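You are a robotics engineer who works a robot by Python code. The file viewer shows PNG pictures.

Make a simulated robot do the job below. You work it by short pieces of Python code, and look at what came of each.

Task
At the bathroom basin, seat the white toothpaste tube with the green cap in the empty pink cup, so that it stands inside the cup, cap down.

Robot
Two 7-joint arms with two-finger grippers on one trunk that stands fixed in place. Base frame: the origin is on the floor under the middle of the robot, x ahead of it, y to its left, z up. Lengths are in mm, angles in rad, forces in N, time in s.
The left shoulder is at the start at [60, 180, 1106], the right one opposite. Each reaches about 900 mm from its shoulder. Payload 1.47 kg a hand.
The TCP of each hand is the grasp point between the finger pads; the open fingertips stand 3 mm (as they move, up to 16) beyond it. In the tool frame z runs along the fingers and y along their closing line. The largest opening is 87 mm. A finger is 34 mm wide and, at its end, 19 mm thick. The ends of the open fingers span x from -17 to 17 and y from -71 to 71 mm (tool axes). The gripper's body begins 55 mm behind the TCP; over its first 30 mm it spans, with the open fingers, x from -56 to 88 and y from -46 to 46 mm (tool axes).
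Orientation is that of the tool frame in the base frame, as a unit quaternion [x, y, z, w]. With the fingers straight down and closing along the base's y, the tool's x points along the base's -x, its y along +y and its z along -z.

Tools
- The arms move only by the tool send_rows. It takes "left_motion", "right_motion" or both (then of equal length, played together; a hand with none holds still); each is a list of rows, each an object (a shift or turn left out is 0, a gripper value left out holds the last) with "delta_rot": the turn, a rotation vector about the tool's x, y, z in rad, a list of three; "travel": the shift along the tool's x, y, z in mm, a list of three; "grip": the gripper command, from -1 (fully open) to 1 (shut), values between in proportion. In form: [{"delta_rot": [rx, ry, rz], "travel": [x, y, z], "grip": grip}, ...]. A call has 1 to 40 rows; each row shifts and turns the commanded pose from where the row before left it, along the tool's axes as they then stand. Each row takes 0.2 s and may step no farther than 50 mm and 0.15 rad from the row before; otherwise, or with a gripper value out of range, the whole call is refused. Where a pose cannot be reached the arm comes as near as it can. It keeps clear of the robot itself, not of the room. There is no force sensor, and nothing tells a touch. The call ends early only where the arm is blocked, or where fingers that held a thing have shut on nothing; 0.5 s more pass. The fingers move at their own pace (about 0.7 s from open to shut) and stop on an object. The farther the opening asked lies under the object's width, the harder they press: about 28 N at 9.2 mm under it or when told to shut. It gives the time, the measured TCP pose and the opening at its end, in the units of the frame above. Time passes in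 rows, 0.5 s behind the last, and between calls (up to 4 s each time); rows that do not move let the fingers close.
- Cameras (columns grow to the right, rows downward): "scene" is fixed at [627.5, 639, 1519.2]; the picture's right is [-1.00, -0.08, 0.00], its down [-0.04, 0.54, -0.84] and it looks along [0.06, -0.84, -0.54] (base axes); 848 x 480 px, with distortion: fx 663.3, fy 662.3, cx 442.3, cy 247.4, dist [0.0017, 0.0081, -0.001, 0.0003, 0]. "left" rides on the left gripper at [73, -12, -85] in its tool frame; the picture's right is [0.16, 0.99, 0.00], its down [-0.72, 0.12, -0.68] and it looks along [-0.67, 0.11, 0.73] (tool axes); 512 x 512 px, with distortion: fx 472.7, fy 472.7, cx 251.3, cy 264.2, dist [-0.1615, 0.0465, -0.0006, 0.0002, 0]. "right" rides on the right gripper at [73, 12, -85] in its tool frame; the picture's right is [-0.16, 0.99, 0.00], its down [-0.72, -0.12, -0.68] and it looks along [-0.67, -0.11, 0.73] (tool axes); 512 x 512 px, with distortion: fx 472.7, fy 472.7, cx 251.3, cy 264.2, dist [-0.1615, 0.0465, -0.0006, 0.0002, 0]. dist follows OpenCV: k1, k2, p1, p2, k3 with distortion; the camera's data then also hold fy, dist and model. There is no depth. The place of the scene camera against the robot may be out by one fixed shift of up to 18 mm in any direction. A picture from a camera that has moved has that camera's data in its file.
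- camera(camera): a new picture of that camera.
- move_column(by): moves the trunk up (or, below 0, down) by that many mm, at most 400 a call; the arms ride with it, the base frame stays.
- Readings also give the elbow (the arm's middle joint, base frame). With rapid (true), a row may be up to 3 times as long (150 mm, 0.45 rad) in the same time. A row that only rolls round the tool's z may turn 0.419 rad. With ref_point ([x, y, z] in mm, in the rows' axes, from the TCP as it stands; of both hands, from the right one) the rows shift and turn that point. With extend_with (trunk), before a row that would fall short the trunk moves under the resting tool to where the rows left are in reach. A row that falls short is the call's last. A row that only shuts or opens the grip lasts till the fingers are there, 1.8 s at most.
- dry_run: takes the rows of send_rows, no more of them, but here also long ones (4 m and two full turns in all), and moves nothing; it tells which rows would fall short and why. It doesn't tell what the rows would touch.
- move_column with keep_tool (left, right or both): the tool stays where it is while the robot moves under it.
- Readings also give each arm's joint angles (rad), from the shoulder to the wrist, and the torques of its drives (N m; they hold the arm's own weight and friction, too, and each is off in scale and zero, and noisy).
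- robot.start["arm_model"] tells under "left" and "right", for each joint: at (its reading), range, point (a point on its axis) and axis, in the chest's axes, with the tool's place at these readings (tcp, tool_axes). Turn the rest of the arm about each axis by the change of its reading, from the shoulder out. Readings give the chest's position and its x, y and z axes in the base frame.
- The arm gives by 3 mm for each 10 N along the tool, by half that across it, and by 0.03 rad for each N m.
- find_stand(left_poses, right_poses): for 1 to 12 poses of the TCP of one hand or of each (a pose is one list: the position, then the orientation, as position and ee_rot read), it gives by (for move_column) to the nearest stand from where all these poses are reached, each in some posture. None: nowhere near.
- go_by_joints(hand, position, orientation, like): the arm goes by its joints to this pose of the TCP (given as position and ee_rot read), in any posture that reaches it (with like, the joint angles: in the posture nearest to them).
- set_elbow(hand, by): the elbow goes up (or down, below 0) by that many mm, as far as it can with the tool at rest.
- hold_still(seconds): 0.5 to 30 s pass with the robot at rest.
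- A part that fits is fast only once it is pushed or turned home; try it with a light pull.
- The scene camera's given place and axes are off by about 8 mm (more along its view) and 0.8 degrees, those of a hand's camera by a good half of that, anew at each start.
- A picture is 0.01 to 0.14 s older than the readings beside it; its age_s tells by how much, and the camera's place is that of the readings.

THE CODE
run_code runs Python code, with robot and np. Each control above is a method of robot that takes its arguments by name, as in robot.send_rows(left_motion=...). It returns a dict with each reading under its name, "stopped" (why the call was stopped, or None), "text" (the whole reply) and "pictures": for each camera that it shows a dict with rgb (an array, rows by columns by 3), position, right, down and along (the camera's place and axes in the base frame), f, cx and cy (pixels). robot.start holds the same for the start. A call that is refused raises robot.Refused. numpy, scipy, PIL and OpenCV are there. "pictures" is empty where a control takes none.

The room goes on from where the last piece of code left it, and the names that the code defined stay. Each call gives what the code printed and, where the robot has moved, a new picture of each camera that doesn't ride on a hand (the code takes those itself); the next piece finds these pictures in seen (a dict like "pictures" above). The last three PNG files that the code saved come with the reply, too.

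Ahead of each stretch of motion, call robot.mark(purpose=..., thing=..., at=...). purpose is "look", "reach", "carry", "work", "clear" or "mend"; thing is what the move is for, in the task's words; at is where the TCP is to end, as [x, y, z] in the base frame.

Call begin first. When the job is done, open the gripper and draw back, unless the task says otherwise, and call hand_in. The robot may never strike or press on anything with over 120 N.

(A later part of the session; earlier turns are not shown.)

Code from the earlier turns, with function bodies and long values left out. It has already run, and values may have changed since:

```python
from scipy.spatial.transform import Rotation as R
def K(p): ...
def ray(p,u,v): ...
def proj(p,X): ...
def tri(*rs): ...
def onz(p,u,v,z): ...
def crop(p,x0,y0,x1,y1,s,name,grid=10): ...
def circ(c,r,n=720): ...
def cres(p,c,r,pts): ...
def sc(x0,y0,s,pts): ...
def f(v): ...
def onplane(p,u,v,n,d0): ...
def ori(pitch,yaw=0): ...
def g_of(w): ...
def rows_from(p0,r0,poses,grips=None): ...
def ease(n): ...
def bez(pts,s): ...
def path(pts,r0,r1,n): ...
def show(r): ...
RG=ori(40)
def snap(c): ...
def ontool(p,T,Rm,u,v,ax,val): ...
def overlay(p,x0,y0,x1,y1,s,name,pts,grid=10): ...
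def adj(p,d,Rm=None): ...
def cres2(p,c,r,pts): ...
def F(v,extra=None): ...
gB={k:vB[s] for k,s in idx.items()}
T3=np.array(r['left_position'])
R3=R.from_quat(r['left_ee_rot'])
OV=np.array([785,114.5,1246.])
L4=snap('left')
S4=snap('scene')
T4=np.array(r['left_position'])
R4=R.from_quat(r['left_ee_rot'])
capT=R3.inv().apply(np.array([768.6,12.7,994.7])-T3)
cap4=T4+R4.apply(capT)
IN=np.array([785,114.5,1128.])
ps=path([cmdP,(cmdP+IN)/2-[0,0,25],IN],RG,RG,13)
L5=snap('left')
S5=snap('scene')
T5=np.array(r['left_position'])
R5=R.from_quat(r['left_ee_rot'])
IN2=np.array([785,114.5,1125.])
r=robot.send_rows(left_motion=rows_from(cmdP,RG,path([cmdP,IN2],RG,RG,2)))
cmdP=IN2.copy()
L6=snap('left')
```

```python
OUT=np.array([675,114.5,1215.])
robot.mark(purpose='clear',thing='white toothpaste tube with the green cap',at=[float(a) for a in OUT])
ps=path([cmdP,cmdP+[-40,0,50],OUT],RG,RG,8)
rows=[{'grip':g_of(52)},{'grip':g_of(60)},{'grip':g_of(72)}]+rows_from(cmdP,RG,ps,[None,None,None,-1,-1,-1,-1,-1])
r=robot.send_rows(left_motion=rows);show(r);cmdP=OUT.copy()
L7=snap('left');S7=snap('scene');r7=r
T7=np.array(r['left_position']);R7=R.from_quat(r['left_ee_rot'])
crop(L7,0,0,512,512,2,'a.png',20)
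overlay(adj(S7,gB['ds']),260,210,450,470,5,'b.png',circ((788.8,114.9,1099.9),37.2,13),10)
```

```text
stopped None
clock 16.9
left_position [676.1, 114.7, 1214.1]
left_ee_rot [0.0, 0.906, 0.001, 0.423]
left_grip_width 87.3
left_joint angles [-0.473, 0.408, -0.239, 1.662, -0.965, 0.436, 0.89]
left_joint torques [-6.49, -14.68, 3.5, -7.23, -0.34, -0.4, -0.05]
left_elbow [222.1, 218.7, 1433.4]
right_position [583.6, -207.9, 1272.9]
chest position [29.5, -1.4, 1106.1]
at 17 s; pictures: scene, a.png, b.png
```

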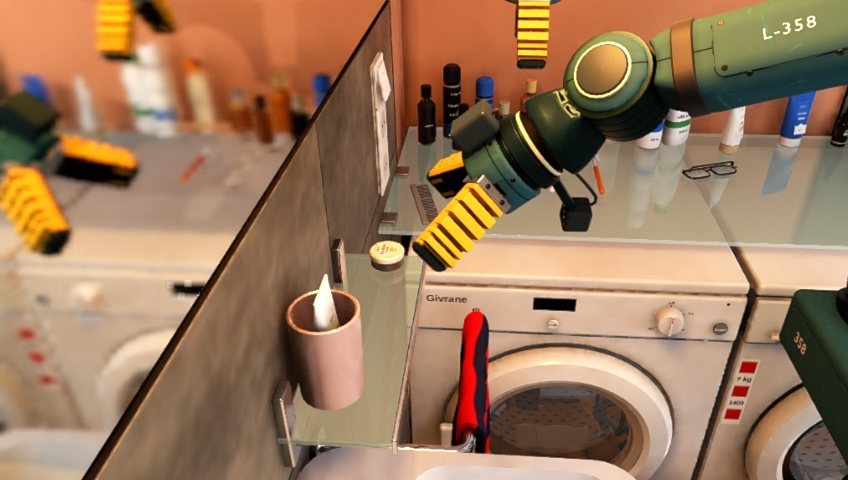

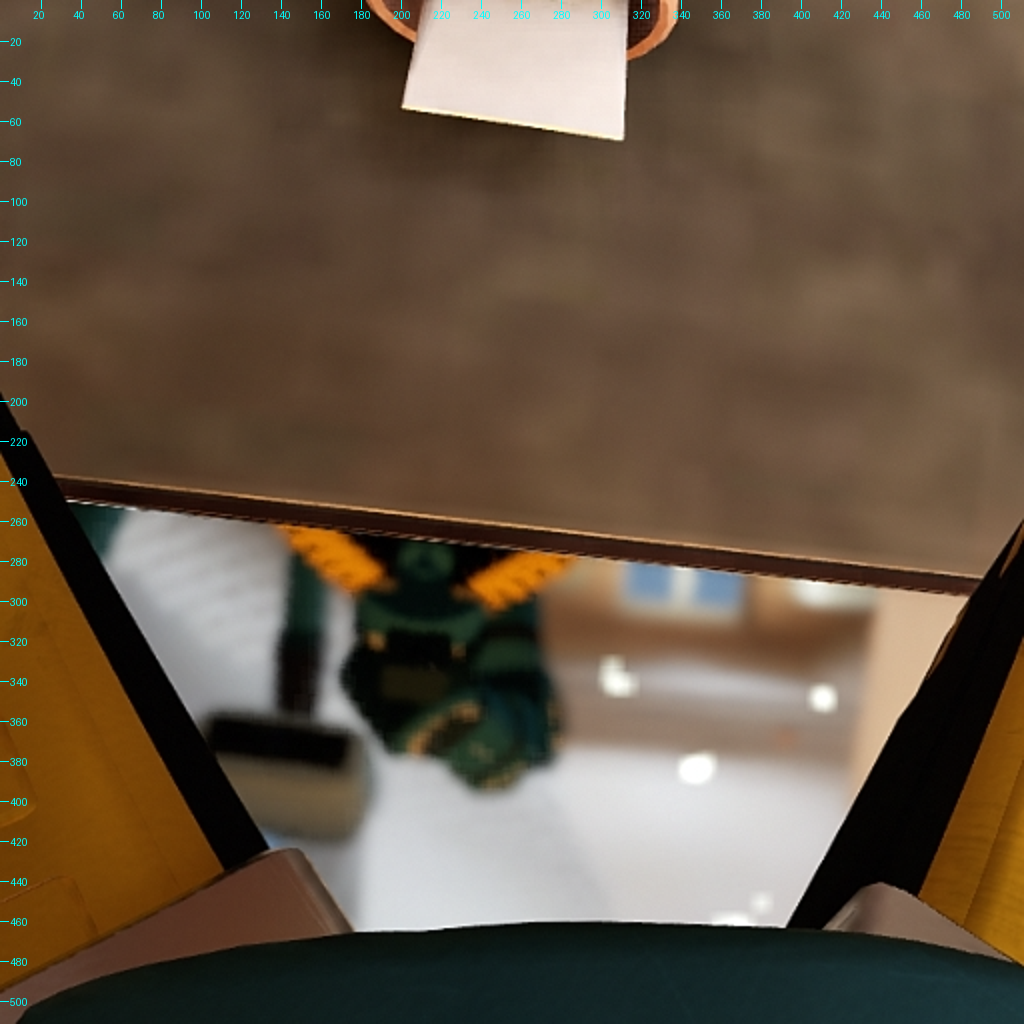

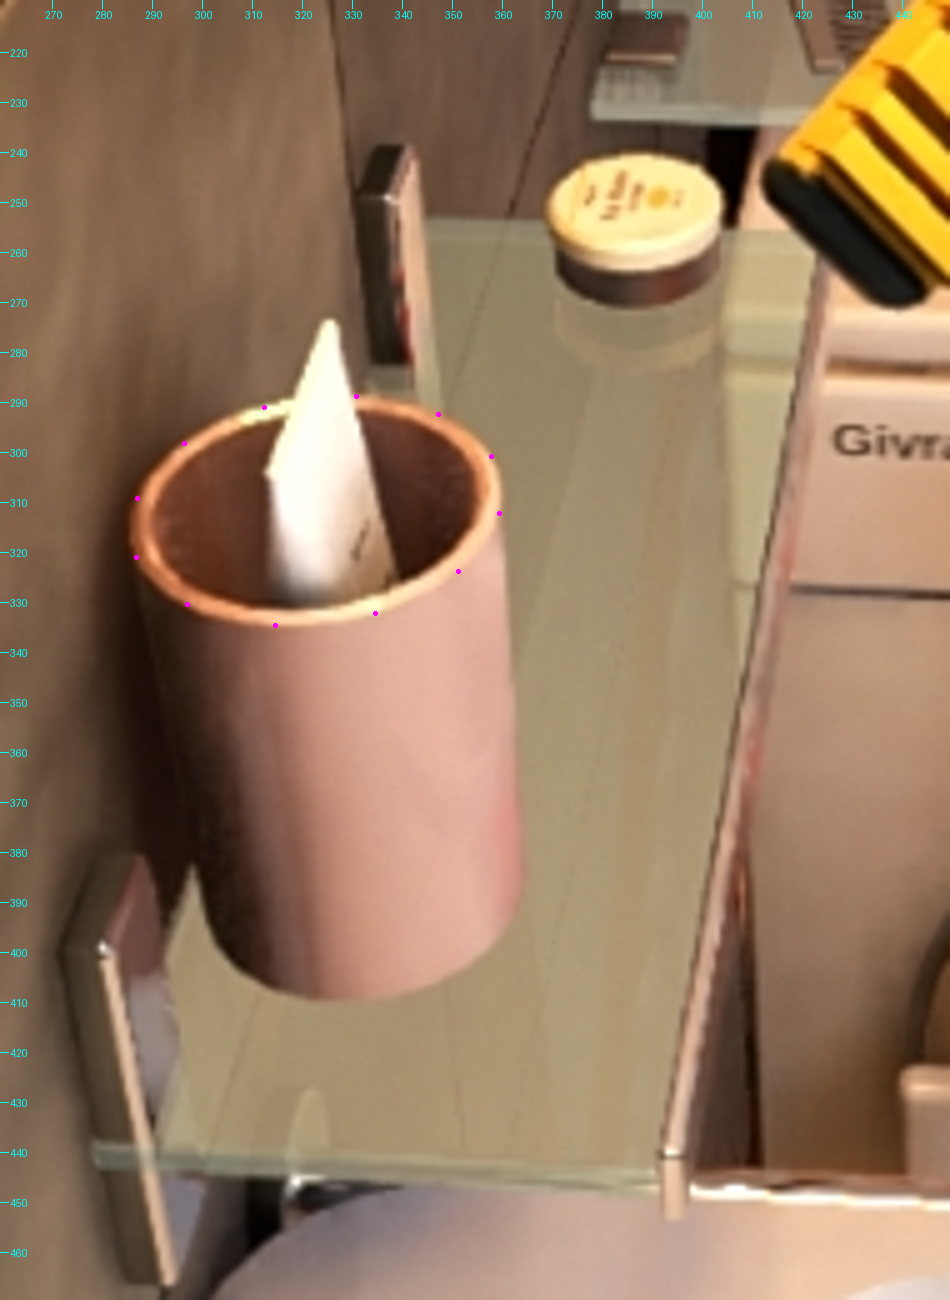

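```python
s=adj(S7,gB['ds']);l=adj(L7,gB['dl'],R7)
print(tri(ray(s,313.5,303.5),ray(l,311.5,69.5)),tri(ray(s,325.5,273.5),ray(l,200.5,53.5)))
```

```text
(array([ 788.63635077,  141.70494001, 1128.03905694]), [np.float64(1.5106519774622171), np.float64(1.5106519774619869)]) (array([ 788.82725113,   89.87723564, 1127.66678982]), [np.float64(0.5485239564725148), np.float64(0.5485239564728887)])
at 17 s; pictures: none, as the robot has not moved
```

Request:
hand_in()

```text
Handed in.
```

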